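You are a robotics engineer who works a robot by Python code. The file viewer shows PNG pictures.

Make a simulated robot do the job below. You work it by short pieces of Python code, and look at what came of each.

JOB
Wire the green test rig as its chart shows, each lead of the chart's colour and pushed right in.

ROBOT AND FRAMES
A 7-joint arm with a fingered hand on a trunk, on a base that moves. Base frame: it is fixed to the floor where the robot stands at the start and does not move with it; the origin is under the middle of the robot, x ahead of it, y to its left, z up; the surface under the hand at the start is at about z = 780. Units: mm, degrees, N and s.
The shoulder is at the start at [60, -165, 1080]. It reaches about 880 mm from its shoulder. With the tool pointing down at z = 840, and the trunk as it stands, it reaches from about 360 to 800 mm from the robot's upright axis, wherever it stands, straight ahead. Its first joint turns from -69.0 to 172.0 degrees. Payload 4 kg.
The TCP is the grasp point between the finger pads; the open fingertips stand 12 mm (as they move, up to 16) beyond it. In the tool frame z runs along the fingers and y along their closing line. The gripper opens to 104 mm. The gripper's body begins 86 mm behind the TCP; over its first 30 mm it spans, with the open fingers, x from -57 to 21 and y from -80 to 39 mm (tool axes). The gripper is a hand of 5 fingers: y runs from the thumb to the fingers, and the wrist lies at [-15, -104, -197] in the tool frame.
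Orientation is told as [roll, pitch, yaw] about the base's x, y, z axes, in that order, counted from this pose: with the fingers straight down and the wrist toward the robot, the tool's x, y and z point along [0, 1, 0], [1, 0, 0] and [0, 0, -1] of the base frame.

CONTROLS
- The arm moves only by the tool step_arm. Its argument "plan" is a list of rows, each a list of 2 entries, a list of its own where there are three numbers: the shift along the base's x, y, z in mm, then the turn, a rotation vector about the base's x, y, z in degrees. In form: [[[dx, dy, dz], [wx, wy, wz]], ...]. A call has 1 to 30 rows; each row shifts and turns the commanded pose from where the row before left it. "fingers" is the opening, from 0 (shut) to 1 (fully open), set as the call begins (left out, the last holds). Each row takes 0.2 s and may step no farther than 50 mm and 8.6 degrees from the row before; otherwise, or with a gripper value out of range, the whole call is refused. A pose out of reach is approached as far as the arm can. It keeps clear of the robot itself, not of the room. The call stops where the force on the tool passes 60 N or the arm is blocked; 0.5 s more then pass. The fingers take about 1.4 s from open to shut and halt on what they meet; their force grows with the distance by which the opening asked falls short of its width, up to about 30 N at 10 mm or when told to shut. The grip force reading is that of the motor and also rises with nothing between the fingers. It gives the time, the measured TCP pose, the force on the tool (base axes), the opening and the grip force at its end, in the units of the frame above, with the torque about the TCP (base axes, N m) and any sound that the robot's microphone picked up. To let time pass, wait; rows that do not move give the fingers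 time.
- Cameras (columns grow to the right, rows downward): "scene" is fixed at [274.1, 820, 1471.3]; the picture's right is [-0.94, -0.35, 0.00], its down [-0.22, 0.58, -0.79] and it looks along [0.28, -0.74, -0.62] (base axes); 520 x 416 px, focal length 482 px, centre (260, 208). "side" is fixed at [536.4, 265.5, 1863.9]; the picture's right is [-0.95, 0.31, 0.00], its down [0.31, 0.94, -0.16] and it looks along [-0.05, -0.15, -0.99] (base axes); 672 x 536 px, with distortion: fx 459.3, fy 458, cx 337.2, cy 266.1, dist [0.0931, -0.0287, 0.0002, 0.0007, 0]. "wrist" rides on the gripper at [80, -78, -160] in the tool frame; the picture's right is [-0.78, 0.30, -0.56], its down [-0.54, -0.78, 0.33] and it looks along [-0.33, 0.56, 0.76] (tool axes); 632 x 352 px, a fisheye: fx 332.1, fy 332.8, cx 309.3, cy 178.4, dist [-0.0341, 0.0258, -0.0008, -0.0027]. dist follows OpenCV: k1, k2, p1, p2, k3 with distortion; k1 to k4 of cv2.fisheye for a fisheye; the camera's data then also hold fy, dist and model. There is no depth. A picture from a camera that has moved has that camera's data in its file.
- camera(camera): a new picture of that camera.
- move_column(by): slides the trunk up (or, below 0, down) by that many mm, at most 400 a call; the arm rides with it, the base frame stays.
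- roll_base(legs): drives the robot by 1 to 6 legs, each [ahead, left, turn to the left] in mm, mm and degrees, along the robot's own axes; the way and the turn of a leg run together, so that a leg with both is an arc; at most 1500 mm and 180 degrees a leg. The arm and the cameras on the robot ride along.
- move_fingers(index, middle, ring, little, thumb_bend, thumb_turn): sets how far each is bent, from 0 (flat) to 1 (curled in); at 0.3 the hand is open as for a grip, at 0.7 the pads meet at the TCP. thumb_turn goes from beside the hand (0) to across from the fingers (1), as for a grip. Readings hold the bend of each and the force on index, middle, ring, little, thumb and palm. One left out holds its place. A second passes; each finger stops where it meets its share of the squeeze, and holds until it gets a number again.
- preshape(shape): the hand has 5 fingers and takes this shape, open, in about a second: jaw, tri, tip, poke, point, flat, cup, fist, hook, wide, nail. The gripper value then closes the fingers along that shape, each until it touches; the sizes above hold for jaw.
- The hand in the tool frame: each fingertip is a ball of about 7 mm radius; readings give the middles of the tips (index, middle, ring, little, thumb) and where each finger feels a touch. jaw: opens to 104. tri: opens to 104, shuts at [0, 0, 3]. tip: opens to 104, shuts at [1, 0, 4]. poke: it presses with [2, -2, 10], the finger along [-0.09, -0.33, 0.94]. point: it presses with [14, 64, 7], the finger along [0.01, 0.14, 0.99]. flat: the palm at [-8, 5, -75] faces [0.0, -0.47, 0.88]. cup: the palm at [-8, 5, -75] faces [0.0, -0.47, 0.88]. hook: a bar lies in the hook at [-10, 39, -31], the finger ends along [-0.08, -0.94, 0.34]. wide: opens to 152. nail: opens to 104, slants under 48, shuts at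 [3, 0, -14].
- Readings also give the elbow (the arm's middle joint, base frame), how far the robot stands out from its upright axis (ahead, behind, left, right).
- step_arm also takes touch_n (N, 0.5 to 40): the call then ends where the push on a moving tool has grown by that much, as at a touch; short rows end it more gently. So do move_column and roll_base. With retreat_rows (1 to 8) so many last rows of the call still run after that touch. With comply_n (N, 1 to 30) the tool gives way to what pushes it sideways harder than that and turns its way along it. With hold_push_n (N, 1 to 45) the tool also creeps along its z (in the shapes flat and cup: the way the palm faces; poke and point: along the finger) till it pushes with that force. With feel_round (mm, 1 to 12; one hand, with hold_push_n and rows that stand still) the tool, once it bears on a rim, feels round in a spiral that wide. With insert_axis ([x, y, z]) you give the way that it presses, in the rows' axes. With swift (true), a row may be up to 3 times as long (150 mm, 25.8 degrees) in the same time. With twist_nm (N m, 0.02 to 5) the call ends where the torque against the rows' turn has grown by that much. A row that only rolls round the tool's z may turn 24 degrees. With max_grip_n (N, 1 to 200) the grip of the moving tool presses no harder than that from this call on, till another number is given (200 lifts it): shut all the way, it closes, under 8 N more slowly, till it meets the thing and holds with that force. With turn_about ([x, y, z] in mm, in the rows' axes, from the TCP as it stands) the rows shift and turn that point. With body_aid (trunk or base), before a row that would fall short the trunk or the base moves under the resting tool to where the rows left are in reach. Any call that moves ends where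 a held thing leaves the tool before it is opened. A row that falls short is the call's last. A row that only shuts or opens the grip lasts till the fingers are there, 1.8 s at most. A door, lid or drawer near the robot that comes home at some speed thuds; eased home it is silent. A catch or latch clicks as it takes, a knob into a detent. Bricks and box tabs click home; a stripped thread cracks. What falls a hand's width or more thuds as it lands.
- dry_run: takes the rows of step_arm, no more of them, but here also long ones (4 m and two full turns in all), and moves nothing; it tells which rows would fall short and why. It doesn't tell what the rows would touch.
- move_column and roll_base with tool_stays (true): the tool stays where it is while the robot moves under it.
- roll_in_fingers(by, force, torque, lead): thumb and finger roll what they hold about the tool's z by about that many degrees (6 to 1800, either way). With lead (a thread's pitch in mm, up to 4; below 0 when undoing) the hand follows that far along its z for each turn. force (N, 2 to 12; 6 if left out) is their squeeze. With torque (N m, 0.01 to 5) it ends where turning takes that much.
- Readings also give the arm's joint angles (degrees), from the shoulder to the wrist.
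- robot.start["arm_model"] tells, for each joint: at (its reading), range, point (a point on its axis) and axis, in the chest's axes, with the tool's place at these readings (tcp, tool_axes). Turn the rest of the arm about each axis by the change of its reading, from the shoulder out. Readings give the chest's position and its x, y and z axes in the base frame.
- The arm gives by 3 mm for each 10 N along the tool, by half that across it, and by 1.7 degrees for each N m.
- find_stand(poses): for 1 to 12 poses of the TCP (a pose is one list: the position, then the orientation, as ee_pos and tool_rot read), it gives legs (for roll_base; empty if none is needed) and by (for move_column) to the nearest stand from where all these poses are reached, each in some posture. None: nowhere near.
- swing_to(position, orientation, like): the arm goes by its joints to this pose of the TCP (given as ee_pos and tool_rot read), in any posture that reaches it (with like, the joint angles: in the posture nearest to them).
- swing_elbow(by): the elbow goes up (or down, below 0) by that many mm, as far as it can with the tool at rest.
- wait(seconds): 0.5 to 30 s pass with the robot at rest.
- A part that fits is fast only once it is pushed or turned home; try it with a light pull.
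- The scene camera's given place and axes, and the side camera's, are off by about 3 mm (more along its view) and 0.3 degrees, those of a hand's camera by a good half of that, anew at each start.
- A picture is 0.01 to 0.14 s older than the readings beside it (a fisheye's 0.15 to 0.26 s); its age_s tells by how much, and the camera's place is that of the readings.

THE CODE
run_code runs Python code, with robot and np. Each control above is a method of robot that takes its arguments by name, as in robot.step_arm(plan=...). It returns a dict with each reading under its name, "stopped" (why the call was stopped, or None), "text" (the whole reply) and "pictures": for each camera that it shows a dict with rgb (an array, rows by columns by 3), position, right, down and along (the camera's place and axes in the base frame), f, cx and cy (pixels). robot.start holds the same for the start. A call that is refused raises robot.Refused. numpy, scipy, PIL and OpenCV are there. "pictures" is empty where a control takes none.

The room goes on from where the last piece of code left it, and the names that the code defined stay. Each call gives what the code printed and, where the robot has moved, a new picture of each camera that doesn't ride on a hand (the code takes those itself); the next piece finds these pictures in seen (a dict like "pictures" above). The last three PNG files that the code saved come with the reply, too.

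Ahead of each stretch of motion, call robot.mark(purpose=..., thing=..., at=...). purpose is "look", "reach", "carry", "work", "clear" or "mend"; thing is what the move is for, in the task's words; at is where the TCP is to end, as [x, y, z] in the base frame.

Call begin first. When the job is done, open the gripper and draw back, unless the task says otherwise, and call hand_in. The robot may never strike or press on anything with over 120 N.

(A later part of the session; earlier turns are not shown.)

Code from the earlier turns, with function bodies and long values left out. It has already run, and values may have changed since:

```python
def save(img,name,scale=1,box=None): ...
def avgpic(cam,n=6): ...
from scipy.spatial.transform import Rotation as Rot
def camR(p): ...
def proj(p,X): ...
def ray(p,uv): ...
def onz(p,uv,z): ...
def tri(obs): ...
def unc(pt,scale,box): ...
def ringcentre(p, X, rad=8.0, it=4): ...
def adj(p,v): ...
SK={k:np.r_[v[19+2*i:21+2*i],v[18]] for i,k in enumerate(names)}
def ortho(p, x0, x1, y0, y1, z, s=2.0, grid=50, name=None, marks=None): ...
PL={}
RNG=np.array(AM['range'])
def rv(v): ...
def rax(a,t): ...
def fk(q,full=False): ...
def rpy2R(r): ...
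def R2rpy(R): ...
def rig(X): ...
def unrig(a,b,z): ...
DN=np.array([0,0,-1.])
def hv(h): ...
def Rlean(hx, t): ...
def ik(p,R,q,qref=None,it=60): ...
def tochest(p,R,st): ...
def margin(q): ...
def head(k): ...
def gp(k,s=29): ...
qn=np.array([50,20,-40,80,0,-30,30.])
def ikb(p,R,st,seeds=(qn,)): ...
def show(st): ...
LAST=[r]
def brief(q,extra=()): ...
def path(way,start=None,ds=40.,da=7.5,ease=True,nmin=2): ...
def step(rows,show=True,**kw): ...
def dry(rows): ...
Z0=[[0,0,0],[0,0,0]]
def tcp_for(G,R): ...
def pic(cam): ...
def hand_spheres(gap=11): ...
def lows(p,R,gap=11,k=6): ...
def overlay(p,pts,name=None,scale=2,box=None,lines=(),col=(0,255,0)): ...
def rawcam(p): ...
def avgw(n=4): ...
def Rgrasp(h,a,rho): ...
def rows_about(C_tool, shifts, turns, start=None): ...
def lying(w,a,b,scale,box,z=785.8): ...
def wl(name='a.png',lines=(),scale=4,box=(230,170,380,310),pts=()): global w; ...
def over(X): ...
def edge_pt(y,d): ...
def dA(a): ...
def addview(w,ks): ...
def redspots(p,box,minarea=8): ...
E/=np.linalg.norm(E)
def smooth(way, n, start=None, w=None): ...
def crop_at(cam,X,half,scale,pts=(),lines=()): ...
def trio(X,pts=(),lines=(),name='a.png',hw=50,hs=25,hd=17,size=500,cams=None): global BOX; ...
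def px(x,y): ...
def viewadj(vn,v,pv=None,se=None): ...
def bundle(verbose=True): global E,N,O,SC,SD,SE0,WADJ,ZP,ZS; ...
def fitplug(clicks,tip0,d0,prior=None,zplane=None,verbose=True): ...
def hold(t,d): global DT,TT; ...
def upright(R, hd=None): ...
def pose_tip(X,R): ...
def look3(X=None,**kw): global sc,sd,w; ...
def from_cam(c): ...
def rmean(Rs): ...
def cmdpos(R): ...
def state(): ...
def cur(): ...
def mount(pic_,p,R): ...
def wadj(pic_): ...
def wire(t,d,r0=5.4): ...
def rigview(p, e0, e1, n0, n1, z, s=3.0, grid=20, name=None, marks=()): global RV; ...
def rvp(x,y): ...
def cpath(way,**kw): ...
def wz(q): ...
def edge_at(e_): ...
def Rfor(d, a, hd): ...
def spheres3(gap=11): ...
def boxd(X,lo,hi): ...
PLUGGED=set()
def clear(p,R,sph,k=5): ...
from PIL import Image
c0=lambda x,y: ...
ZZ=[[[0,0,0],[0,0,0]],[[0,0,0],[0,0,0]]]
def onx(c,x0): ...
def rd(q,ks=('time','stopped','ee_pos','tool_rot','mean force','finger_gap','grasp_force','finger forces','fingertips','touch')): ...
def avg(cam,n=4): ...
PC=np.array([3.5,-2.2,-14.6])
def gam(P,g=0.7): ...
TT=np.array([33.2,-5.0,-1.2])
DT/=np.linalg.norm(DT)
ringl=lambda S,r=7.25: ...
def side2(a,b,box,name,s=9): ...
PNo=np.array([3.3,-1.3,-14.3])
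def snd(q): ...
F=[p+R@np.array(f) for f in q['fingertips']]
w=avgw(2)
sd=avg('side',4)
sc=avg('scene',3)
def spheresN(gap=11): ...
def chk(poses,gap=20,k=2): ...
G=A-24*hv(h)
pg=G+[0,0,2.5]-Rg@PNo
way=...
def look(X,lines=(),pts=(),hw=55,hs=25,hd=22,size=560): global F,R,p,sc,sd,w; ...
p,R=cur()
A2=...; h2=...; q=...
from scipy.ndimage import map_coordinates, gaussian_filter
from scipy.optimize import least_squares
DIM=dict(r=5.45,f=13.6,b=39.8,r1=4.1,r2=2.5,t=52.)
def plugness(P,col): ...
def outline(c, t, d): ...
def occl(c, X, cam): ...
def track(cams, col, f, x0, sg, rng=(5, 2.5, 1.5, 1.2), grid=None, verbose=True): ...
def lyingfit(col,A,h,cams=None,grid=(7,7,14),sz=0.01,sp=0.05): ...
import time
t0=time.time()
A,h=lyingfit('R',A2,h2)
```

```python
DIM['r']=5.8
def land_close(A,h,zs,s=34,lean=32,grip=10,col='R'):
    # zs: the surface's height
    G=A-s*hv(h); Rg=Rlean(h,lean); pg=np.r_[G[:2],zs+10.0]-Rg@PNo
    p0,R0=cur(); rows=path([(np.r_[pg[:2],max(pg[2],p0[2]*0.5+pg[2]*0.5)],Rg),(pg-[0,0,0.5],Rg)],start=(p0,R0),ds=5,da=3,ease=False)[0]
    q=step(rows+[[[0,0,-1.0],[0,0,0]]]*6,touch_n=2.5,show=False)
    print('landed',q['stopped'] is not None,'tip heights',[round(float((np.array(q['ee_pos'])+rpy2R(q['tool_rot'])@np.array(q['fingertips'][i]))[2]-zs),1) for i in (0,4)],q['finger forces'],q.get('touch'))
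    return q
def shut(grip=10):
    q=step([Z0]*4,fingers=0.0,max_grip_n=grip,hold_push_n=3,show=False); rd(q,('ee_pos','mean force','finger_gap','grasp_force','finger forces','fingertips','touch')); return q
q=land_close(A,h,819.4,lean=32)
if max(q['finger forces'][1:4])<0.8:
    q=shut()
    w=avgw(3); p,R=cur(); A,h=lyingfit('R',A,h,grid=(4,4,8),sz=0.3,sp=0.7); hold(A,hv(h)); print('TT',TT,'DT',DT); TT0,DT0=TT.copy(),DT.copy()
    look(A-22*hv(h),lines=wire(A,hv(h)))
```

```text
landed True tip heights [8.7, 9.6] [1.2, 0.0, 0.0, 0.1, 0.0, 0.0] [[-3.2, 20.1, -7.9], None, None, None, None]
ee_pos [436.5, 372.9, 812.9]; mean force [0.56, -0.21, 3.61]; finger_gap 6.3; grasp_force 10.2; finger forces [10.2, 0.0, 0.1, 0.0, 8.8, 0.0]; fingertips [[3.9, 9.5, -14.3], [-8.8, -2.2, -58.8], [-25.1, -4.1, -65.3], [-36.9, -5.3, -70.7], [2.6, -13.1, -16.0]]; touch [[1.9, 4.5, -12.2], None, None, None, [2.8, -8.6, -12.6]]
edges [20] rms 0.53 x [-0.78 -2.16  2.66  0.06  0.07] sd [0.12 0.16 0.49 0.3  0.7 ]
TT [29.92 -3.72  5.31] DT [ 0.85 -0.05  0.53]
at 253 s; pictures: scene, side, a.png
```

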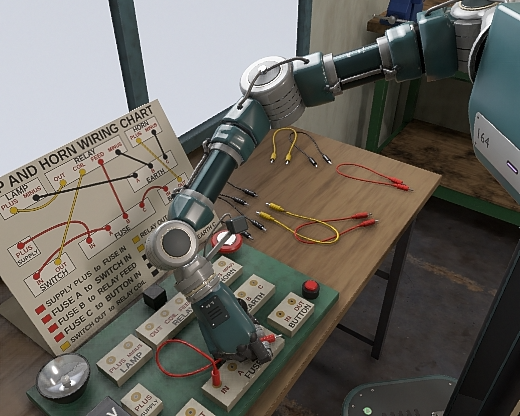

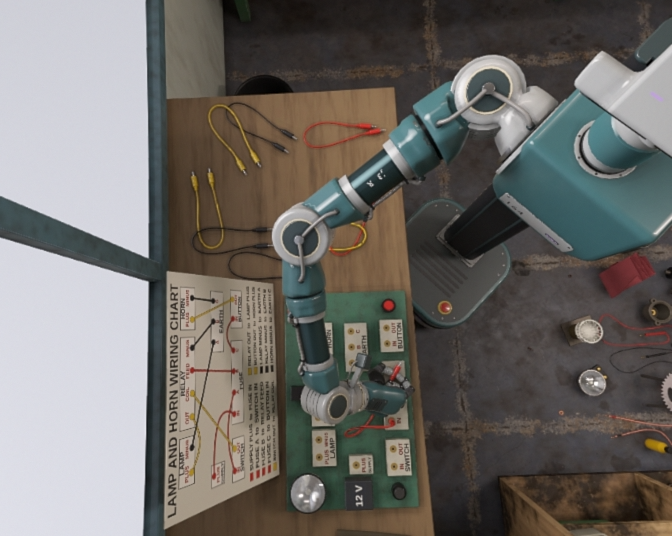

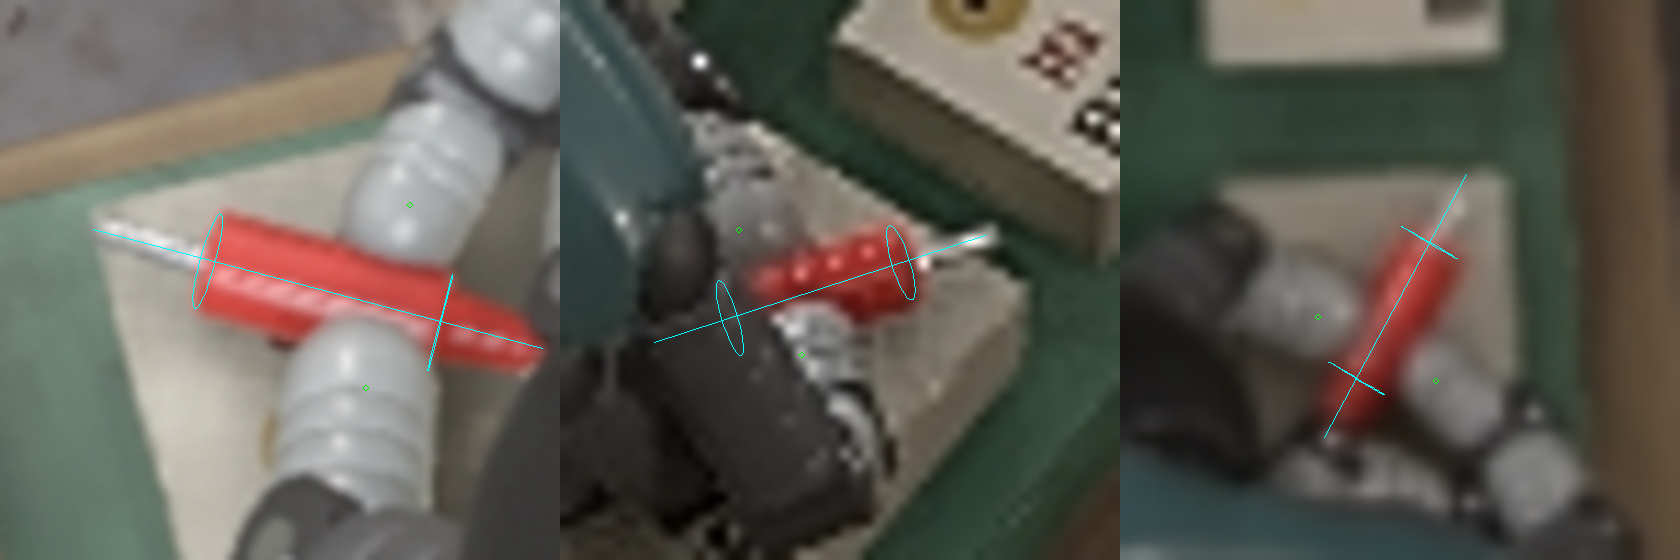

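```python
def heldfit(col,cams=None,sg=(8,1.5,1,1,0.6),grid=(14,4,2,0,1)):
    global TT,DT
    p_,R_=cur(); s0=(TT0-PC)@DT0; C=TT0-s0*DT0; uu=np.cross(DT0,[0,1,0]); uu/=np.linalg.norm(uu); yy=np.cross(uu,DT0)
    def ft(x):
        a,b=np.radians(x[:2]); d=np.cos(b)*(np.cos(a)*DT0+np.sin(a)*uu)+np.sin(b)*yy; return C+x[3]*uu+x[4]*yy+(s0+x[2])*d,d
    f=lambda x:(lambda t,d:(p_+R_@t,R_@d))(*ft(x))
    x=track(cams or [w],col,f,[0]*5,sg,grid=grid); TT,DT=ft(x)
    print('held: TT',TT,'a %.1f b %.1f'%(np.degrees(np.arctan2(DT[2],DT[0])),np.degrees(np.arcsin(DT[1])))); return f(x)
S=SK['SUPPLY_PLUS']; hd=228
Ri=upright(Rlean(hd,-58),hd); ph=pose_tip(S+[0,0,14],Ri)[0]
print(clear(pose_tip(S+[0,0,-13.3],Ri)[0],Ri,spheresN(7),6))
p,R=cur()
way=[(p+[0,0,25],R),(p+[0,0,90]+25*E,Rlean(222,12)),(unrig(215,-110,945),Rlean(226,-28)),(ph+[0,0,40],Rlean(hd,-54)),(ph,Ri)]
rows,poses=path(way,start=(p,R),ds=26,da=7); chk(poses[2:],7)
rows=[[[0,0,3],[0,0,0]]]+path(way,start=(p+[0,0,3],R),ds=26,da=7)[0]
d_=dry(rows)
if 'every row' in d_['text']:
    robot.mark(purpose='carry',thing='red lead plug to SUPPLY PLUS',at=pose_tip(S+[0,0,-13.3],Ri)[0].tolist())
    q=step(rows+ZZ+[Z0],show=False); rd(q)
    w=avgw(3); t,d=heldfit('R'); print(t-S,d)
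    look(t-8*d,lines=wire(t,d)+[ringl(S)],pts=[S],hw=55)
```

```text
[(3.9, 'cam', 'EARTH'), (10.2, 'iDIP', '12V'), (12.0, 'ttip', 'SUPPLY'), (12.2, 'itip', '12V'), (13.2, 'itip', 'SUPPLY'), (15.2, 'tIP', 'SUPPLY')]
least clearance [((20.8, 'lPIP', 'FUSE_IN'), 0), ((30.0, 'itip', '12V'), 15), ((34.4, 'lPIP', 'FUSE_IN'), 1)]
DRY: every row is in reach
fingertips at the last pose, as now bent (base frame): [[570.0, 531.0, 866.0], [557.0, 499.0, 899.0], [562.0, 500.0, 916.0], [564.0, 499.0, 930.0], [585.0, 514.0, 866.0]]
time 257.4; stopped None; ee_pos [586.6, 535.9, 861.8]; tool_rot [-58.0, -2.7, 136.1]; mean force [0.05, 0.08, -0.3]; finger_gap 5.3; grasp_force 4.7; finger forces [4.7, 0.0, 0.1, 0.1, 4.4, 0.1]; fingertips [[3.4, 7.8, -12.6], [-7.9, -2.2, -56.1], [-25.4, -5.4, -64.0], [-37.1, -5.8, -68.9], [2.2, -13.5, -15.2]]; touch [[2.7, 4.0, -11.6], None, None, None, [1.4, -7.3, -13.1]]
edges [19] rms 0.74 x [-1.51 -0.    0.49  1.34 -0.65] sd [2.79 1.26 0.18 0.76 0.36]
held: TT [30.06 -4.39  5.94] a 30.2 b -2.9
[-0.23  0.5  13.04] [-0.02 -0.02 -1.  ]
at 257 s; pictures: scene, side, a.png
```

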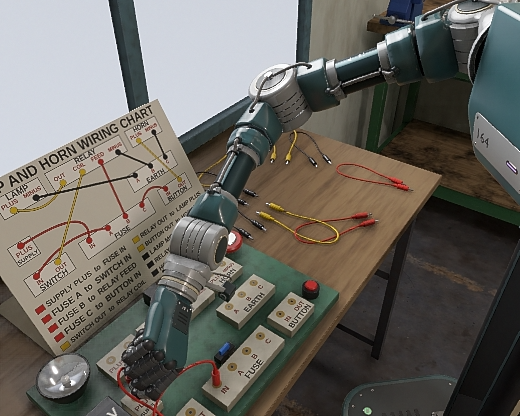

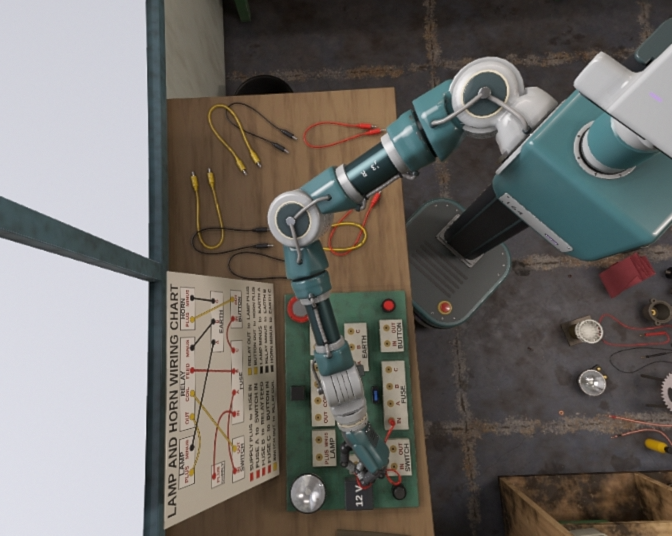

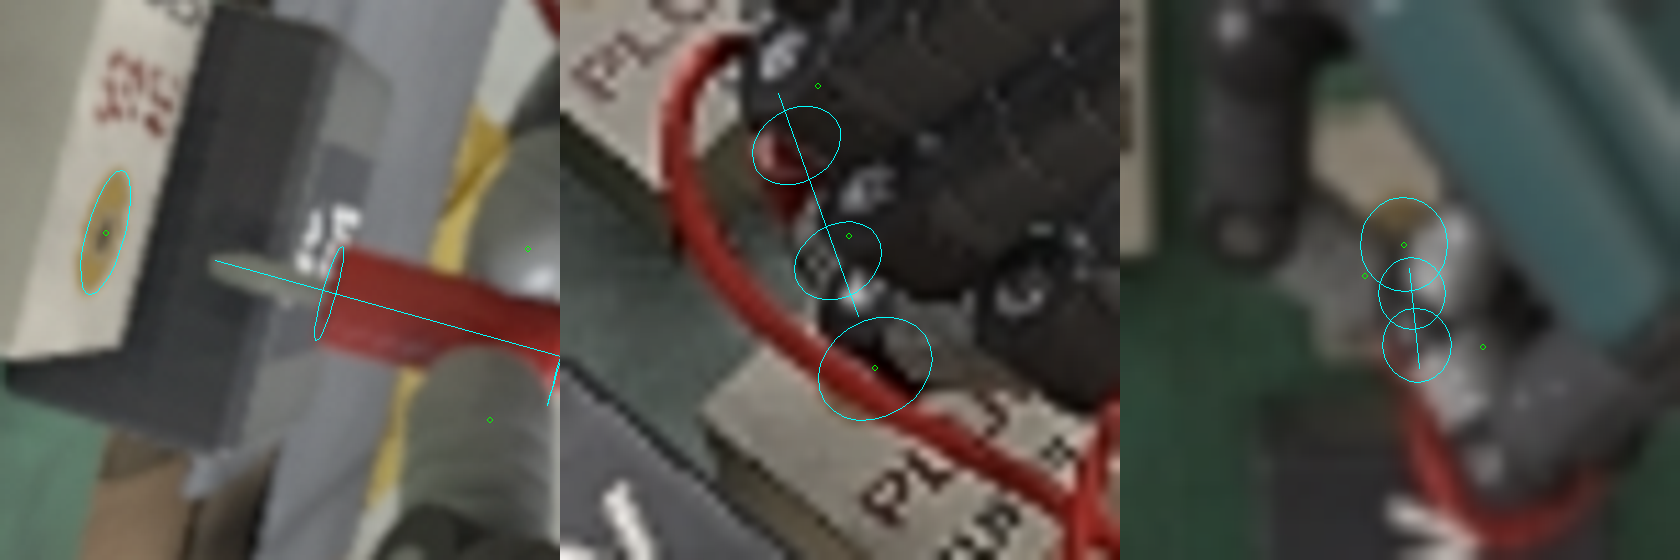

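```python
def depth(S):
    q=LAST[0]; p_,R_=cur(); return S[2]-(p_+R_@TT)[2]
def enter(S,off=(0,0),grip=20,dz=7.5,tn=3.2):
    p_,R_=cur(); t=p_+R_@TT; dl=np.r_[(S-t)[:2]+off,0]; H=t[2]-S[2]
    rows=[[(dl*0.7+[0,0,-(H-2)*0.4]).tolist(),[0,0,0]],[(dl*0.3+[0,0,-(H-2)*0.35]).tolist(),[0,0,0]],[[0,0,-(H-2)*0.25],[0,0,0]]]
    n=int(round((2+dz)/1.2)); rows+=[[[0,0,-(2+dz)/n],[0,0,0]]]*n
    q=step(rows+ZZ,touch_n=tn,max_grip_n=grip,show=False)
    print('enter: stopped',q['stopped'] is not None,'depth %.1f'%depth(S),q.get('mean force'),q['wrist_force'],q['finger_gap'],q['finger forces'],snd(q)); return q
robot.mark(purpose='work',thing='red lead plug into SUPPLY PLUS',at=pose_tip(S+[0,0,-13.3],Ri)[0].tolist())
q=enter(S,off=0.4*R[:2,1])
w=avgw(2); t,d=heldfit('R',grid=None); print(t-S,d)
look(t-18*d,lines=wire(t,d)+[ringl(S)],pts=[S],hw=50)
```

```text
enter: stopped True depth 4.7 None [1.0, -0.4, 0.2] 4.2 [14.8, 0.0, 0.1, 0.1, 15.7, 0.1] []
edges [16] rms 0.70 x [ 0.34 -0.53  0.05  0.92 -0.71] sd [2.79 1.3  0.18 0.77 0.37]
held: TT [29.34 -4.73  6.26] a 32.1 b -3.4
[-0.42 -0.99 -4.23] [ 0.01 -0.01 -1.  ]
at 260 s; pictures: scene, side, a.png
```

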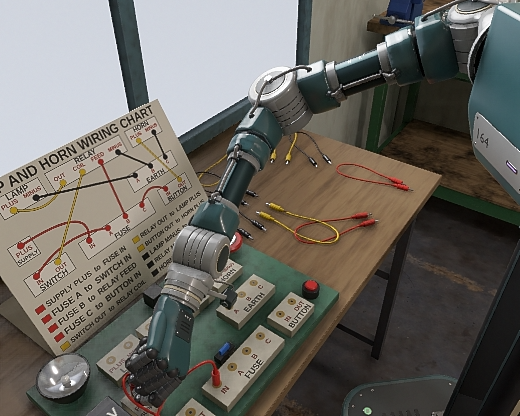

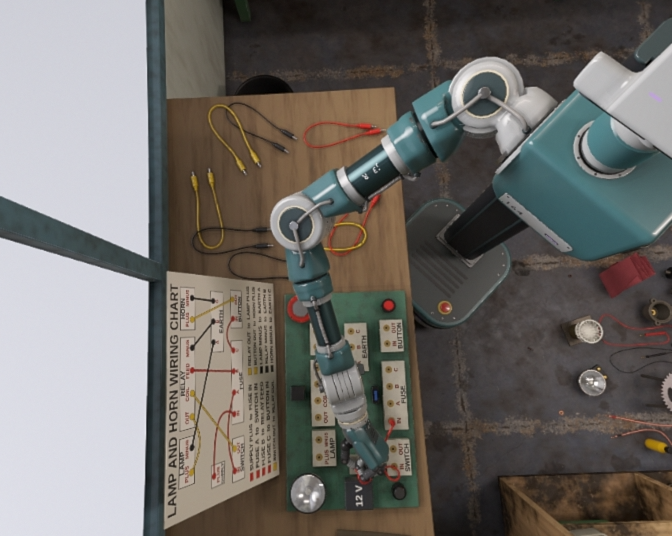

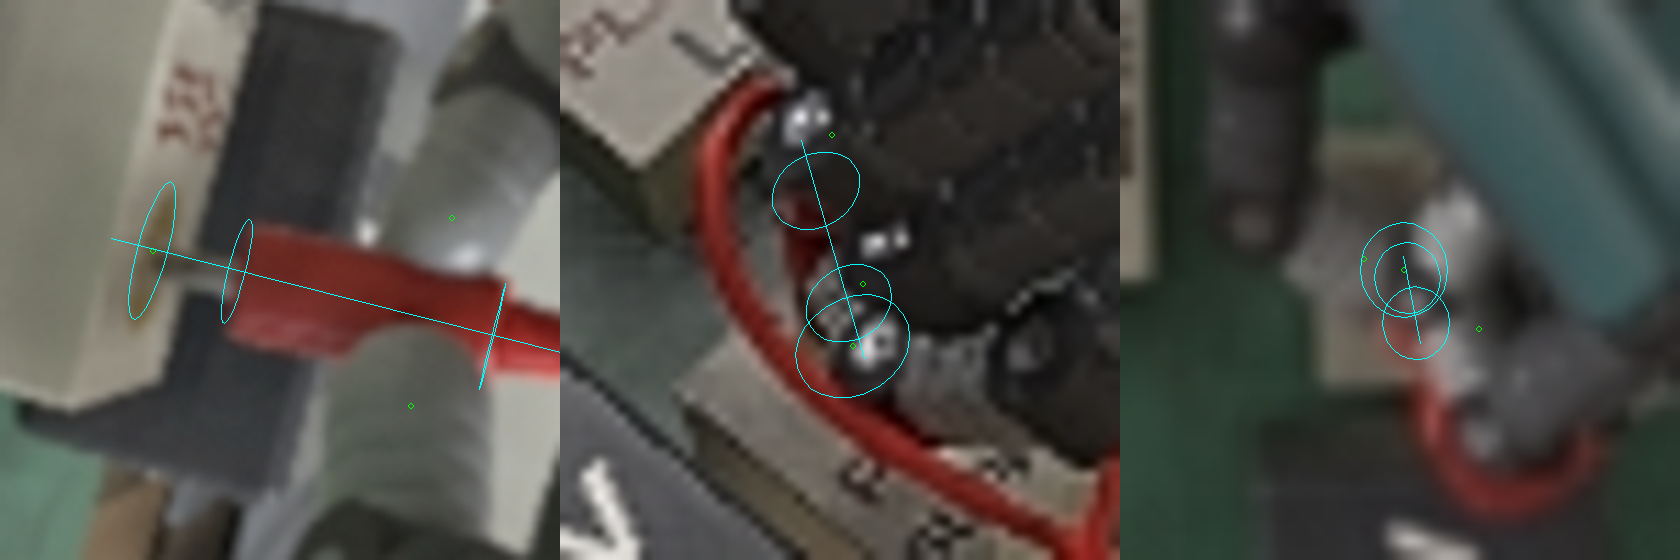

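```python
def push(S,n=8,stepz=1.8,fmax=14,gmin=3.6,grip=None,dstop=99):
    q=LAST[0]; f=np.array(q.get('mean force') or [0,0,0],float)
    for i in range(n):
        c=np.clip(np.sign(f[:2])*np.maximum(np.abs(f[:2])-0.3,0)*0.5,-0.8,0.8)
        kw={} if grip is None else {'max_grip_n':grip}
        q=step([[[c[0],c[1],-stepz],[0,0,0]]]+ZZ,show=False,**kw); f=np.array(q['mean force'])
        dp=S[2]-(np.array(q['ee_pos'])+rpy2R(q['tool_rot'])@TT)[2]
        print('  depth %.1f'%dp,q['mean force'],q['finger_gap'],q['finger forces'][0],q['finger forces'][4],snd(q))
        if snd(q): return 'snap'
        if q['stopped'] or f[2]>fmax: return 'force'
        if q['finger_gap']<gmin: return 'slip'
        if dp>dstop: return 'depth'
    return 'rows'
r_=push(S,n=9); print(r_)
w=avgw(2); t,d=heldfit('R',grid=None); print(t-S,d)
look(S+[0,0,15],lines=wire(S-[0,0,13.3],DN)+[ringl(S)],pts=[S],hw=50)
```

```text
depth 4.5 [0.2, 0.15, 2.61] 4.2 15.9 16.7 []
  depth 6.0 [0.53, -0.46, 3.33] 3.8 18.0 18.5 []
  depth 8.1 [1.01, -0.72, 4.57] 3.8 18.3 18.5 []
  depth 7.7 [0.55, -0.67, 6.6] 3.8 18.3 18.6 []
  depth 8.1 [0.25, -0.76, 7.24] 3.8 18.3 18.7 []
  depth 9.7 [0.89, 0.23, 7.68] 3.8 18.9 18.3 []
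  depth 9.9 [0.42, 0.22, 9.65] 3.8 19.2 18.2 []
  depth 11.0 [0.27, 0.09, 10.53] 3.9 19.5 18.5 []
  depth 14.7 [0.37, -0.09, 10.29] 3.9 19.8 19.1 []
rows
edges [14] rms 0.69 x [-5.43 -0.55 -1.98  0.82 -0.51] sd [2.73 1.27 0.22 0.77 0.37]
held: TT [29.2  -4.41  2.39] a 26.3 b -3.5
[ -0.9   -2.28 -12.85] [-0.06 -0.07 -1.  ]
at 267 s; pictures: scene, side, a.png
```

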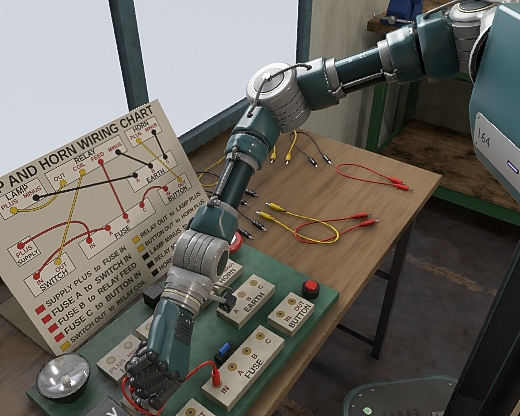

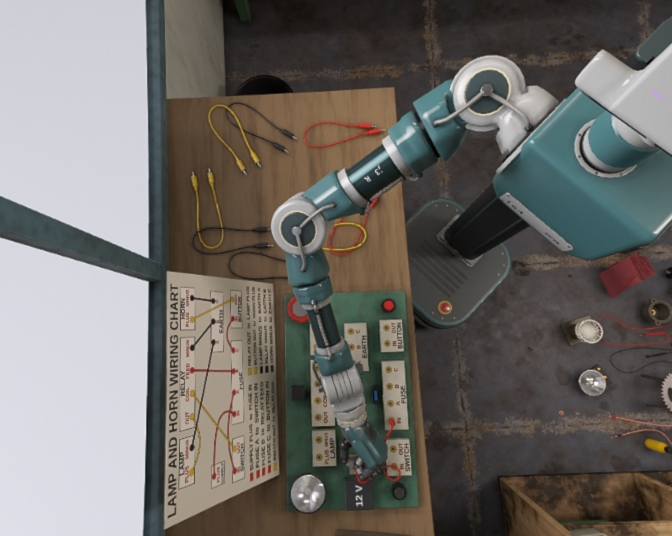

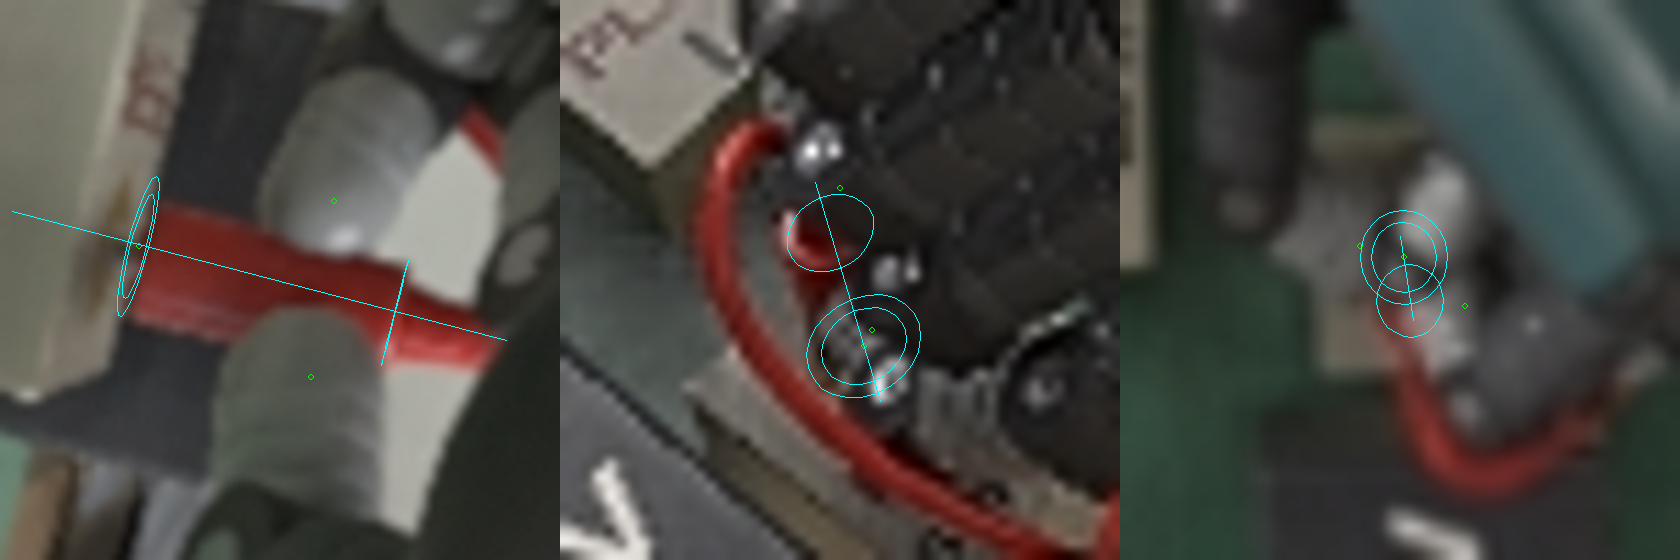

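```python
r_=push(S,n=4,fmax=16,gmin=3.2); print(r_)
look(S+[0,0,15],lines=wire(S-[0,0,13.3],DN)+[ringl(S)],pts=[S],hw=50)
```

```text
depth 13.4 [-0.21, 0.25, 9.19] 3.9 19.8 18.9 [('heard', 'snap')]
snap
at 268 s; pictures: scene, side, a.png
```

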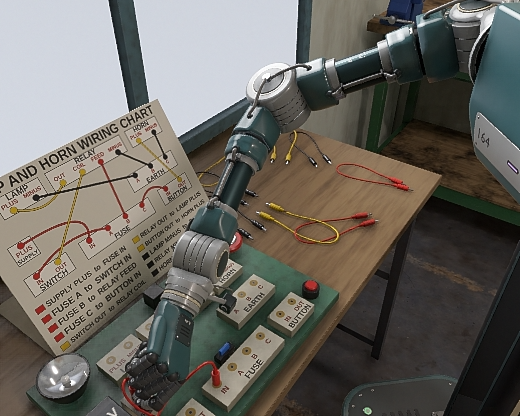

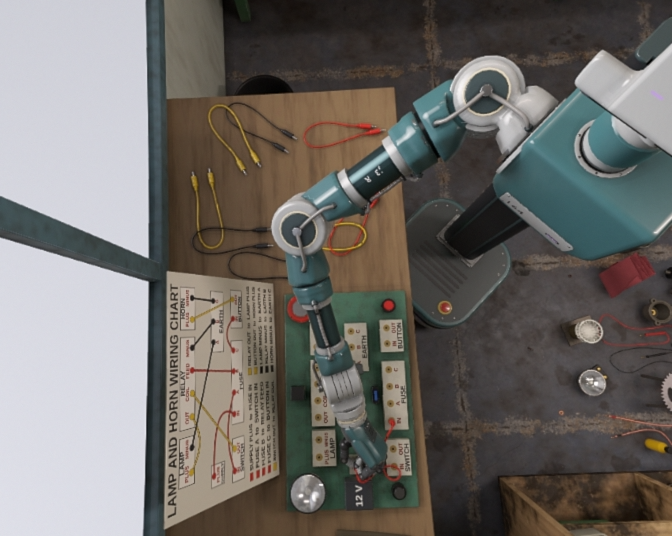

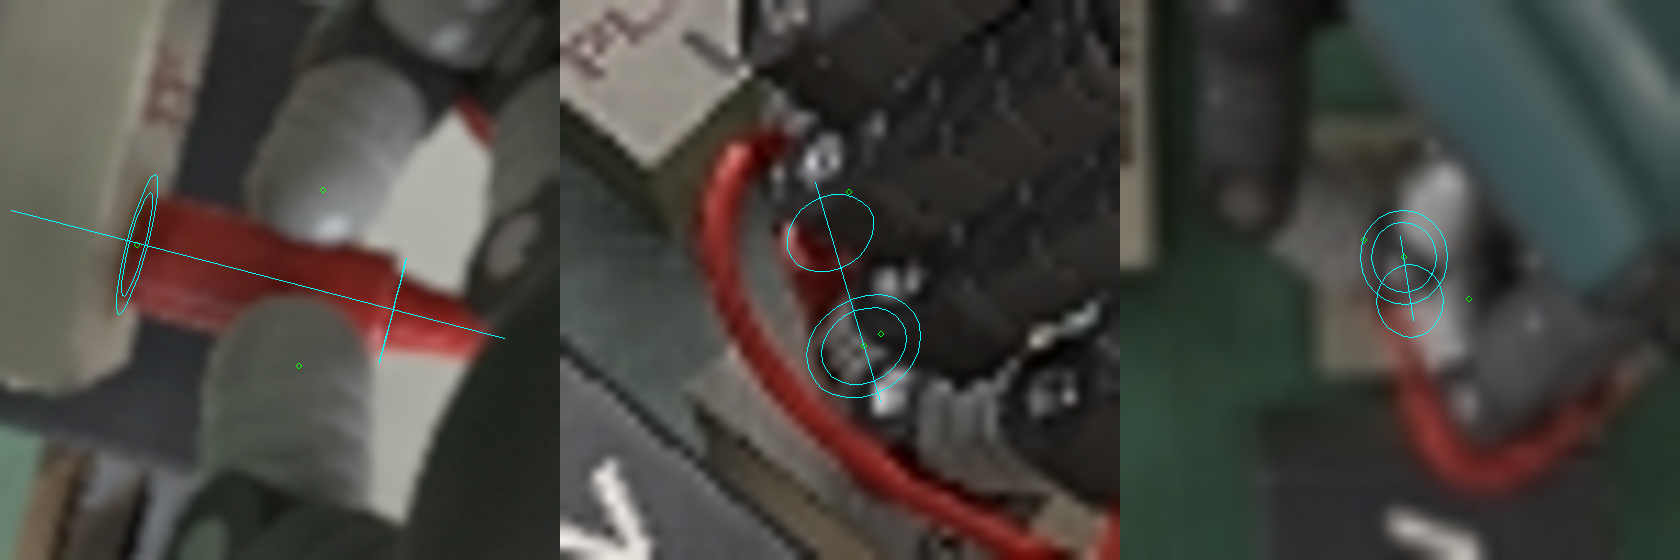

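```python
def pull():
    q=step([[[0,0,2.0],[0,0,0]]]*3+ZZ,show=False)
    for i in range(4):
        if q['mean force'][2]<-1.8: break
        q=step([[[0,0,1.6],[0,0,0]]]+ZZ,show=False)
    print('pull',q['mean force'],q['finger_gap'],snd(q)); return q
pull(); PLUGGED.add('SUPPLY_PLUS')
st=(87.4,117.6,28.2,1221)
SEEDS=[np.array(x,float) for x in ([44.9,-4.5,-113.9,89.2,-12.2,-97.4,48.4],[27.0,76.3,-65.6,66.5,138.0,-77.1,-86.3],qn,LAST[0]['joint angles'])]
print(RNG.T, LAST[0]['joint angles'])
for k in ('Y1a','Y1b','Y2a','Y2b','Y3a','Y3b','K1a','K2a','K3a','R2b','R4b'):
    h=head(k); G=gp(k,34); out=[]
    for dh in (-25,0,25):
        Rg=Rlean(h+dh,32); qq,m=ikb(G-Rg@PNo,Rg,st,seeds=SEEDS); out.append('%d: %.0f'%(h+dh,m))
        if dh==0: q0=qq
    print(k,out,q0.round())
```

```text
pull [0.94, 0.72, -4.49] 2.6 []
[[ -66.  -23. -147.    2. -164. -115. -172.]
 [ 170.  147.  147.  144.  164.  115.  172.]] [65.4, 20.2, -100.8, 74.4, 68.3, 0.9, -64.5]
Y1a ['-42: 15', '-17: 14', '7: 24'] [  70.   50. -123.  111.   53. -101. -136.]
Y1b ['-41: 19', '-16: 15', '8: 23'] [  73.   43. -124.  107.   58. -100. -135.]
Y2a ['77: 31', '102: 12', '127: 46'] [-54.  60.  26.  75. -40.  40. 132.]
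Y2b ['77: 34', '102: 43', '127: 47'] [-23.  89. -40.  69.  30.  39.  93.]
Y3a ['-121: -11', '-96: -6', '-71: -0'] [  62.   42.  -87.   19.   77. -108. -159.]
Y3b ['-120: -6', '-95: -2', '-70: 22'] [  61.   35. -118.    6.  -71.  102.   14.]
K1a ['131: 47', '156: 47', '181: 42'] [  9.  63. -33.  84. 117. -56. -44.]
K2a ['138: 47', '163: 37', '188: 30'] [ 23.  61. -39.  56. 122. -78. -66.]
K3a ['106: 12', '131: 52', '156: 40'] [  6.  91. -85.  66.  23.  63.  73.]
R2b ['-164: 33', '-139: 33', '-114: 31'] [ 44.  76. -95. 111. 110. -64. -75.]
R4b ['-202: 45', '-177: 43', '-152: 36'] [ -5.  98. -78. 101. -14.  46.  55.]
at 271 s; pictures: scene, side
```

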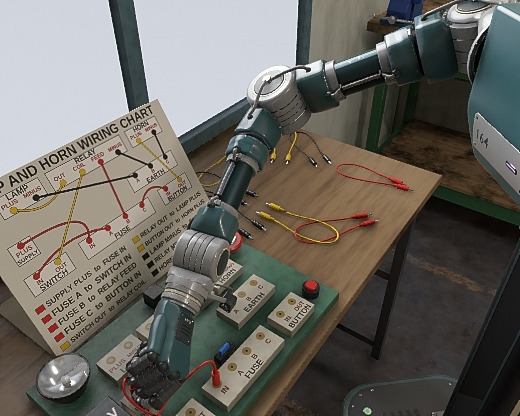

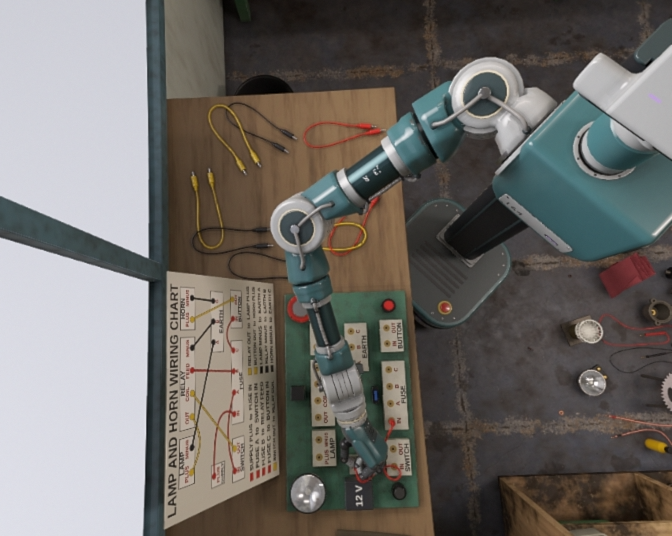

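```python
TTn=np.array([29.9,-4.2,5.6]); DTn=np.array([0.85,-0.05,0.525]); DTn/=np.linalg.norm(DTn)
def inspose(S,hd,dep=13.3,TT_=None,DT_=None):
    global TT,DT
    sv=(TT,DT)
    if TT_ is not None: TT,DT=TT_,DT_
    Ri=upright(Rlean(hd,-58),hd); p_=np.array(S)-[0,0,dep]-Ri@TT; TT,DT=sv; return p_,Ri
def room(nm,plugged,hds=range(120,290,10),TT_=TTn,DT_=DTn):
    global PLUGGED
    sv=PLUGGED; PLUGGED=set(plugged); out=[]
    for hd in hds:
        p_,Ri=inspose(SK[nm],hd,13.3,TT_,DT_); c=clear(p_,Ri,spheresN(7),1)[0]; c2=clear(p_,Ri,spheresN(15),1)[0]
        out.append((hd,c[0],c2[0],c[1]+'/'+c[2]))
    PLUGGED=sv; return out
for order in (['LAMP_PLUS','RELAY_OUT','SWITCH_IN','FUSE_A','LAMP_MINUS','EARTH_A','SWITCH_OUT','RELAY_COIL','FUSE_B','RELAY_FEED','RELAY_MINUS','EARTH_B','FUSE_C','BUTTON_IN','BUTTON_OUT','HORN_PLUS','HORN_MINUS','EARTH_C'],):
    pl=['FUSE_IN','SUPPLY_PLUS']
    for nm in order:
        o=room(nm,pl); print(nm.ljust(12),' '.join('%d:%d'%(a,np.floor(min(b,c+2))) for a,b,c,_ in o)); pl.append(nm)
```

```text
LAMP_PLUS    120:-6 130:-7 140:-8 150:-8 160:-8 170:-7 180:-6 190:-2 200:2 210:4 220:4 230:4 240:10 250:12 260:-4 270:-24 280:-39
RELAY_OUT    120:4 130:4 140:4 150:4 160:4 170:4 180:5 190:7 200:4 210:4 220:4 230:-7 240:-6 250:1 260:-4 270:-24 280:-39
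SWITCH_IN    120:12 130:11 140:10 150:10 160:10 170:10 180:11 190:12 200:12 210:12 220:4 230:4 240:6 250:5 260:10 270:4 280:-5
FUSE_A       120:0 130:-5 140:-8 150:-8 160:-5 170:0 180:4 190:9 200:12 210:11 220:1 230:-2 240:10 250:5 260:4 270:4 280:4
LAMP_MINUS   120:-1 130:-4 140:-7 150:-8 160:-6 170:-2 180:-4 190:-11 200:-10 210:-11 220:-5 230:3 240:10 250:9 260:-4 270:-24 280:-39
EARTH_A      120:12 130:12 140:12 150:12 160:12 170:12 180:12 190:11 200:12 210:12 220:12 230:12 240:12 250:12 260:-2 270:-10 280:-6
SWITCH_OUT   120:1 130:-4 140:-7 150:-8 160:-6 170:-1 180:3 190:-1 200:-9 210:-10 220:-3 230:4 240:5 250:-17 260:-9 270:4 280:1
RELAY_COIL   120:0 130:-4 140:-7 150:-8 160:-6 170:-1 180:4 190:7 200:4 210:5 220:2 230:-10 240:-10 250:-9 260:-4 270:-24 280:-39
FUSE_B       120:0 130:-5 140:-8 150:-8 160:-5 170:-1 180:4 190:9 200:12 210:12 220:1 230:-1 240:11 250:12 260:10 270:5 280:2
RELAY_FEED   120:-1 130:-4 140:-7 150:-8 160:-5 170:-1 180:4 190:5 200:11 210:8 220:5 230:-10 240:-10 250:-9 260:-4 270:-24 280:-39
RELAY_MINUS  120:-1 130:-4 140:-7 150:-8 160:-6 170:-1 180:-2 190:1 200:0 210:7 220:9 230:12 240:11 250:4 260:-4 270:-24 280:-39
EARTH_B      120:1 130:-4 140:-7 150:-8 160:-6 170:-1 180:4 190:8 200:12 210:12 220:12 230:12 240:12 250:12 260:12 270:10 280:-5
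FUSE_C       120:0 130:-5 140:-8 150:-8 160:-5 170:0 180:4 190:9 200:12 210:12 220:12 230:12 240:12 250:12 260:12 270:12 280:-8
BUTTON_IN    120:-8 130:0 140:-3 150:1 160:8 170:12 180:12 190:12 200:12 210:12 220:12 230:12 240:12 250:12 260:12 270:12 280:-3
BUTTON_OUT   120:1 130:-4 140:-7 150:-8 160:-6 170:-1 180:3 190:7 200:8 210:10 220:12 230:12 240:12 250:12 260:12 270:12 280:12
HORN_PLUS    120:-3 130:-8 140:-12 150:-5 160:-1 170:-2 180:2 190:0 200:6 210:8 220:12 230:12 240:12 250:12 260:-4 270:-24 280:-39
HORN_MINUS   120:1 130:-4 140:-7 150:-8 160:-6 170:-1 180:-1 190:-1 200:-1 210:-1 220:-1 230:-1 240:0 250:4 260:7 270:-24 280:-39
EARTH_C      120:-1 130:-4 140:-7 150:-8 160:-6 170:-1 180:4 190:1 200:2 210:8 220:12 230:12 240:12 250:12 260:12 270:12 280:12
at 271 s; pictures: none, as the robot has not moved
```

```python
OFF=np.array([-0.2,-2,-0.5])
def away(hd,up=75,back=45):
    p_,R_=cur(); return [(p_+16*hv(hd)+[0,0,6],R_),(p_+back*hv(hd)+[0,0,up],R_)]
def pre(A,h,zs=780,s=34,lean=32,up=16):
    G=A-s*hv(h); Rg=Rlean(h,lean); return np.r_[G[:2],zs+8.5+up]-Rg@PNo,Rg
A=PL['Y2a'][0]+OFF; h=head('Y2a'); pp,Rg=pre(A,h)
way=away(228)+[(unrig(120,-90,1000),Rlean(200,-25)),(np.array([560,60,980.]),Rlean(150,8)),(pp+[5,25,70],Rlean(108,28)),(pp,Rg)]
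rows,poses=path(way,ds=42,da=7.5); print(len(rows)); chk(poses[2:-2],17)
d_=dry([[(np.sum([r[0] for r in rows[i:i+2]],0)).tolist(),np.degrees((Rot.from_rotvec(np.radians(rows[min(i+1,len(rows)-1)][1]))*Rot.from_rotvec(np.radians(rows[i][1]))).as_rotvec()).tolist()] for i in range(0,len(rows)-1,2)]+[[[0,0,-18],[0,0,0]]])
```

```text
25
least clearance [((30.0, 'ttip', 'SUPPLY_PLUS'), 0), ((66.1, 'ttip', 'SUPPLY_PLUS'), 1), ((69.8, 'itip', 'table'), 21)]
DRY: every row is in reach
fingertips at the last pose, as now bent (base frame): [[603.0, -217.0, 803.0], [602.0, -253.0, 837.0], [604.0, -271.0, 834.0], [606.0, -284.0, 832.0], [584.0, -225.0, 804.0]]
at 271 s; pictures: scene, side
```

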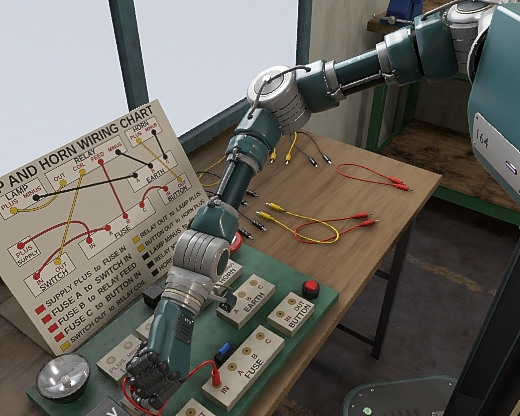

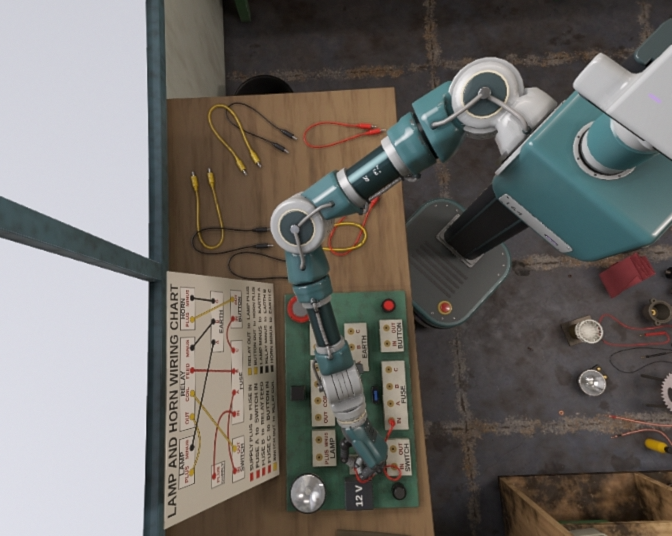

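```python
def leave(hd,gap=0.165,up=75,back=45,thing='lead'):
    wy=away(hd,up,back); robot.mark(purpose='clear',thing=thing,at=wy[-1][0].tolist())
    rows=path(wy,ds=22,da=7)[0]
    q=step([[[0,0,-1.5],[0,0,0]]],fingers=gap,show=False); q=step(rows,show=False); print('left',q['wrist_force'],q['finger forces'],snd(q)); return q
leave(228,thing='red lead in SUPPLY PLUS')
def rigpics(name='a.png',e0=-110,e1=380,n0=-240,n1=80):
    sc_=pic('scene'); sd_=pic('side')
    a=Image.fromarray(sc_['rgb']).crop((30,216,350,416)).resize((960,600),Image.LANCZOS)
    b=rigview(sd_,e0,e1,n0,n1,830,s=600/(n1-n0),grid=50); I=Image.new('RGB',(960+b.width,600)); I.paste(a,(0,0)); I.paste(b,(960,0)); I.save(name)
rigpics()
```

```text
left [-0.2, 0.1, 0.7] [0.0, 0.0, 0.0, 0.1, 0.1, 0.0] []
at 274 s; pictures: scene, side, a.png
```

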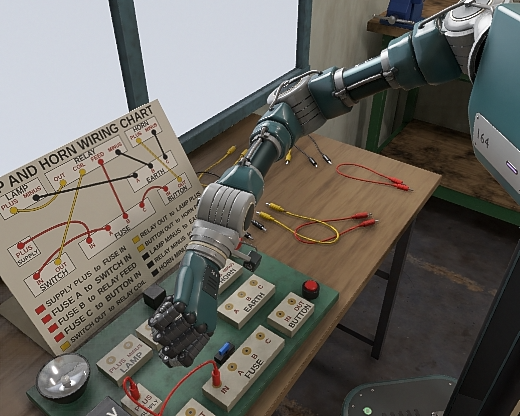

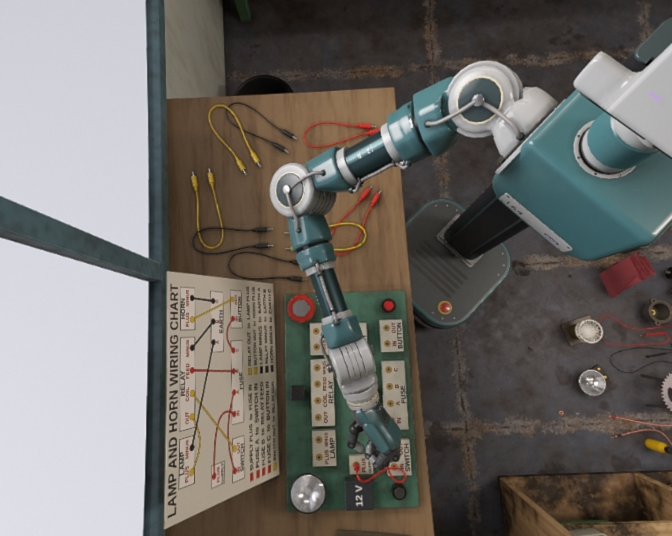

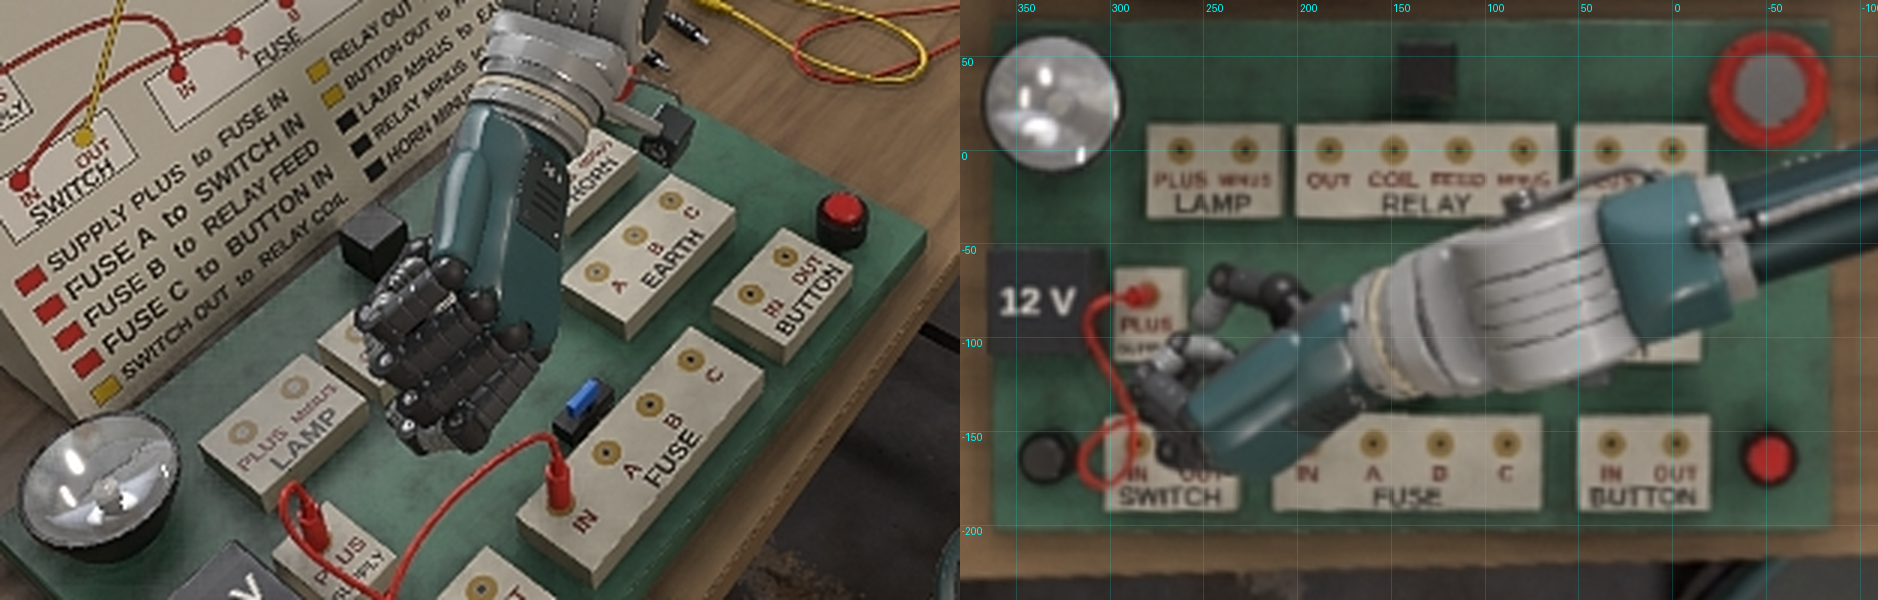

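```python
def dry2(rows,extra=()):
    k=int(np.ceil(len(rows)/(30-len(extra)))); out=[]
    for i in range(0,len(rows),k):
        r_=Rot.identity()
        for x in rows[i:i+k]: r_=Rot.from_rotvec(np.radians(x[1]))*r_
        out.append([np.sum([x[0] for x in rows[i:i+k]],0).tolist(),np.degrees(r_.as_rotvec()).tolist()])
    d=robot.dry_run(plan=out+list(extra)); ok='every row' in d['text']
    if not ok: print('DRY',d['text'][:400])
    return ok
def dn(z): return [[[0,0,-z],[0,0,0]]]
way=[(unrig(120,-90,985),Rlean(200,-28)),(np.array([560,60,970.]),Rlean(150,8)),(pp+[5,25,70],Rlean(108,28)),(pp,Rg)]
rows=cpath(way,ds=42,da=7.5)
if dry2(rows,dn(18)):
    robot.mark(purpose='reach',thing='yellow lead',at=(pp-[0,0,16]).tolist())
    q=step(rows+ZZ,show=False); rd(q,('time','stopped','ee_pos','tool_rot','joint angles','finger_gap'))
    w=avgw(3); A,h=lyingfit('Y',A,h); print(A,h)
    look(A-25*hv(h),lines=wire(A,hv(h)),hw=70,hs=30,hd=30)
```

```text
time 280.2; stopped None; ee_pos [593.8, -223.5, 789.7]; tool_rot [32.1, -0.1, 12.1]; joint angles [127.2, 124.6, -146.2, 78.4, 128.2, -44.3, -40.0]; finger_gap 18.3
edges [19] rms 0.38 x [ 0.52  2.43 -0.83 -0.    0.  ] sd [0.12 0.1  0.45 0.01 0.05]
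[ 587.73 -190.93  785.5 ] 101.29726777094105
at 280 s; pictures: scene, side, a.png
```

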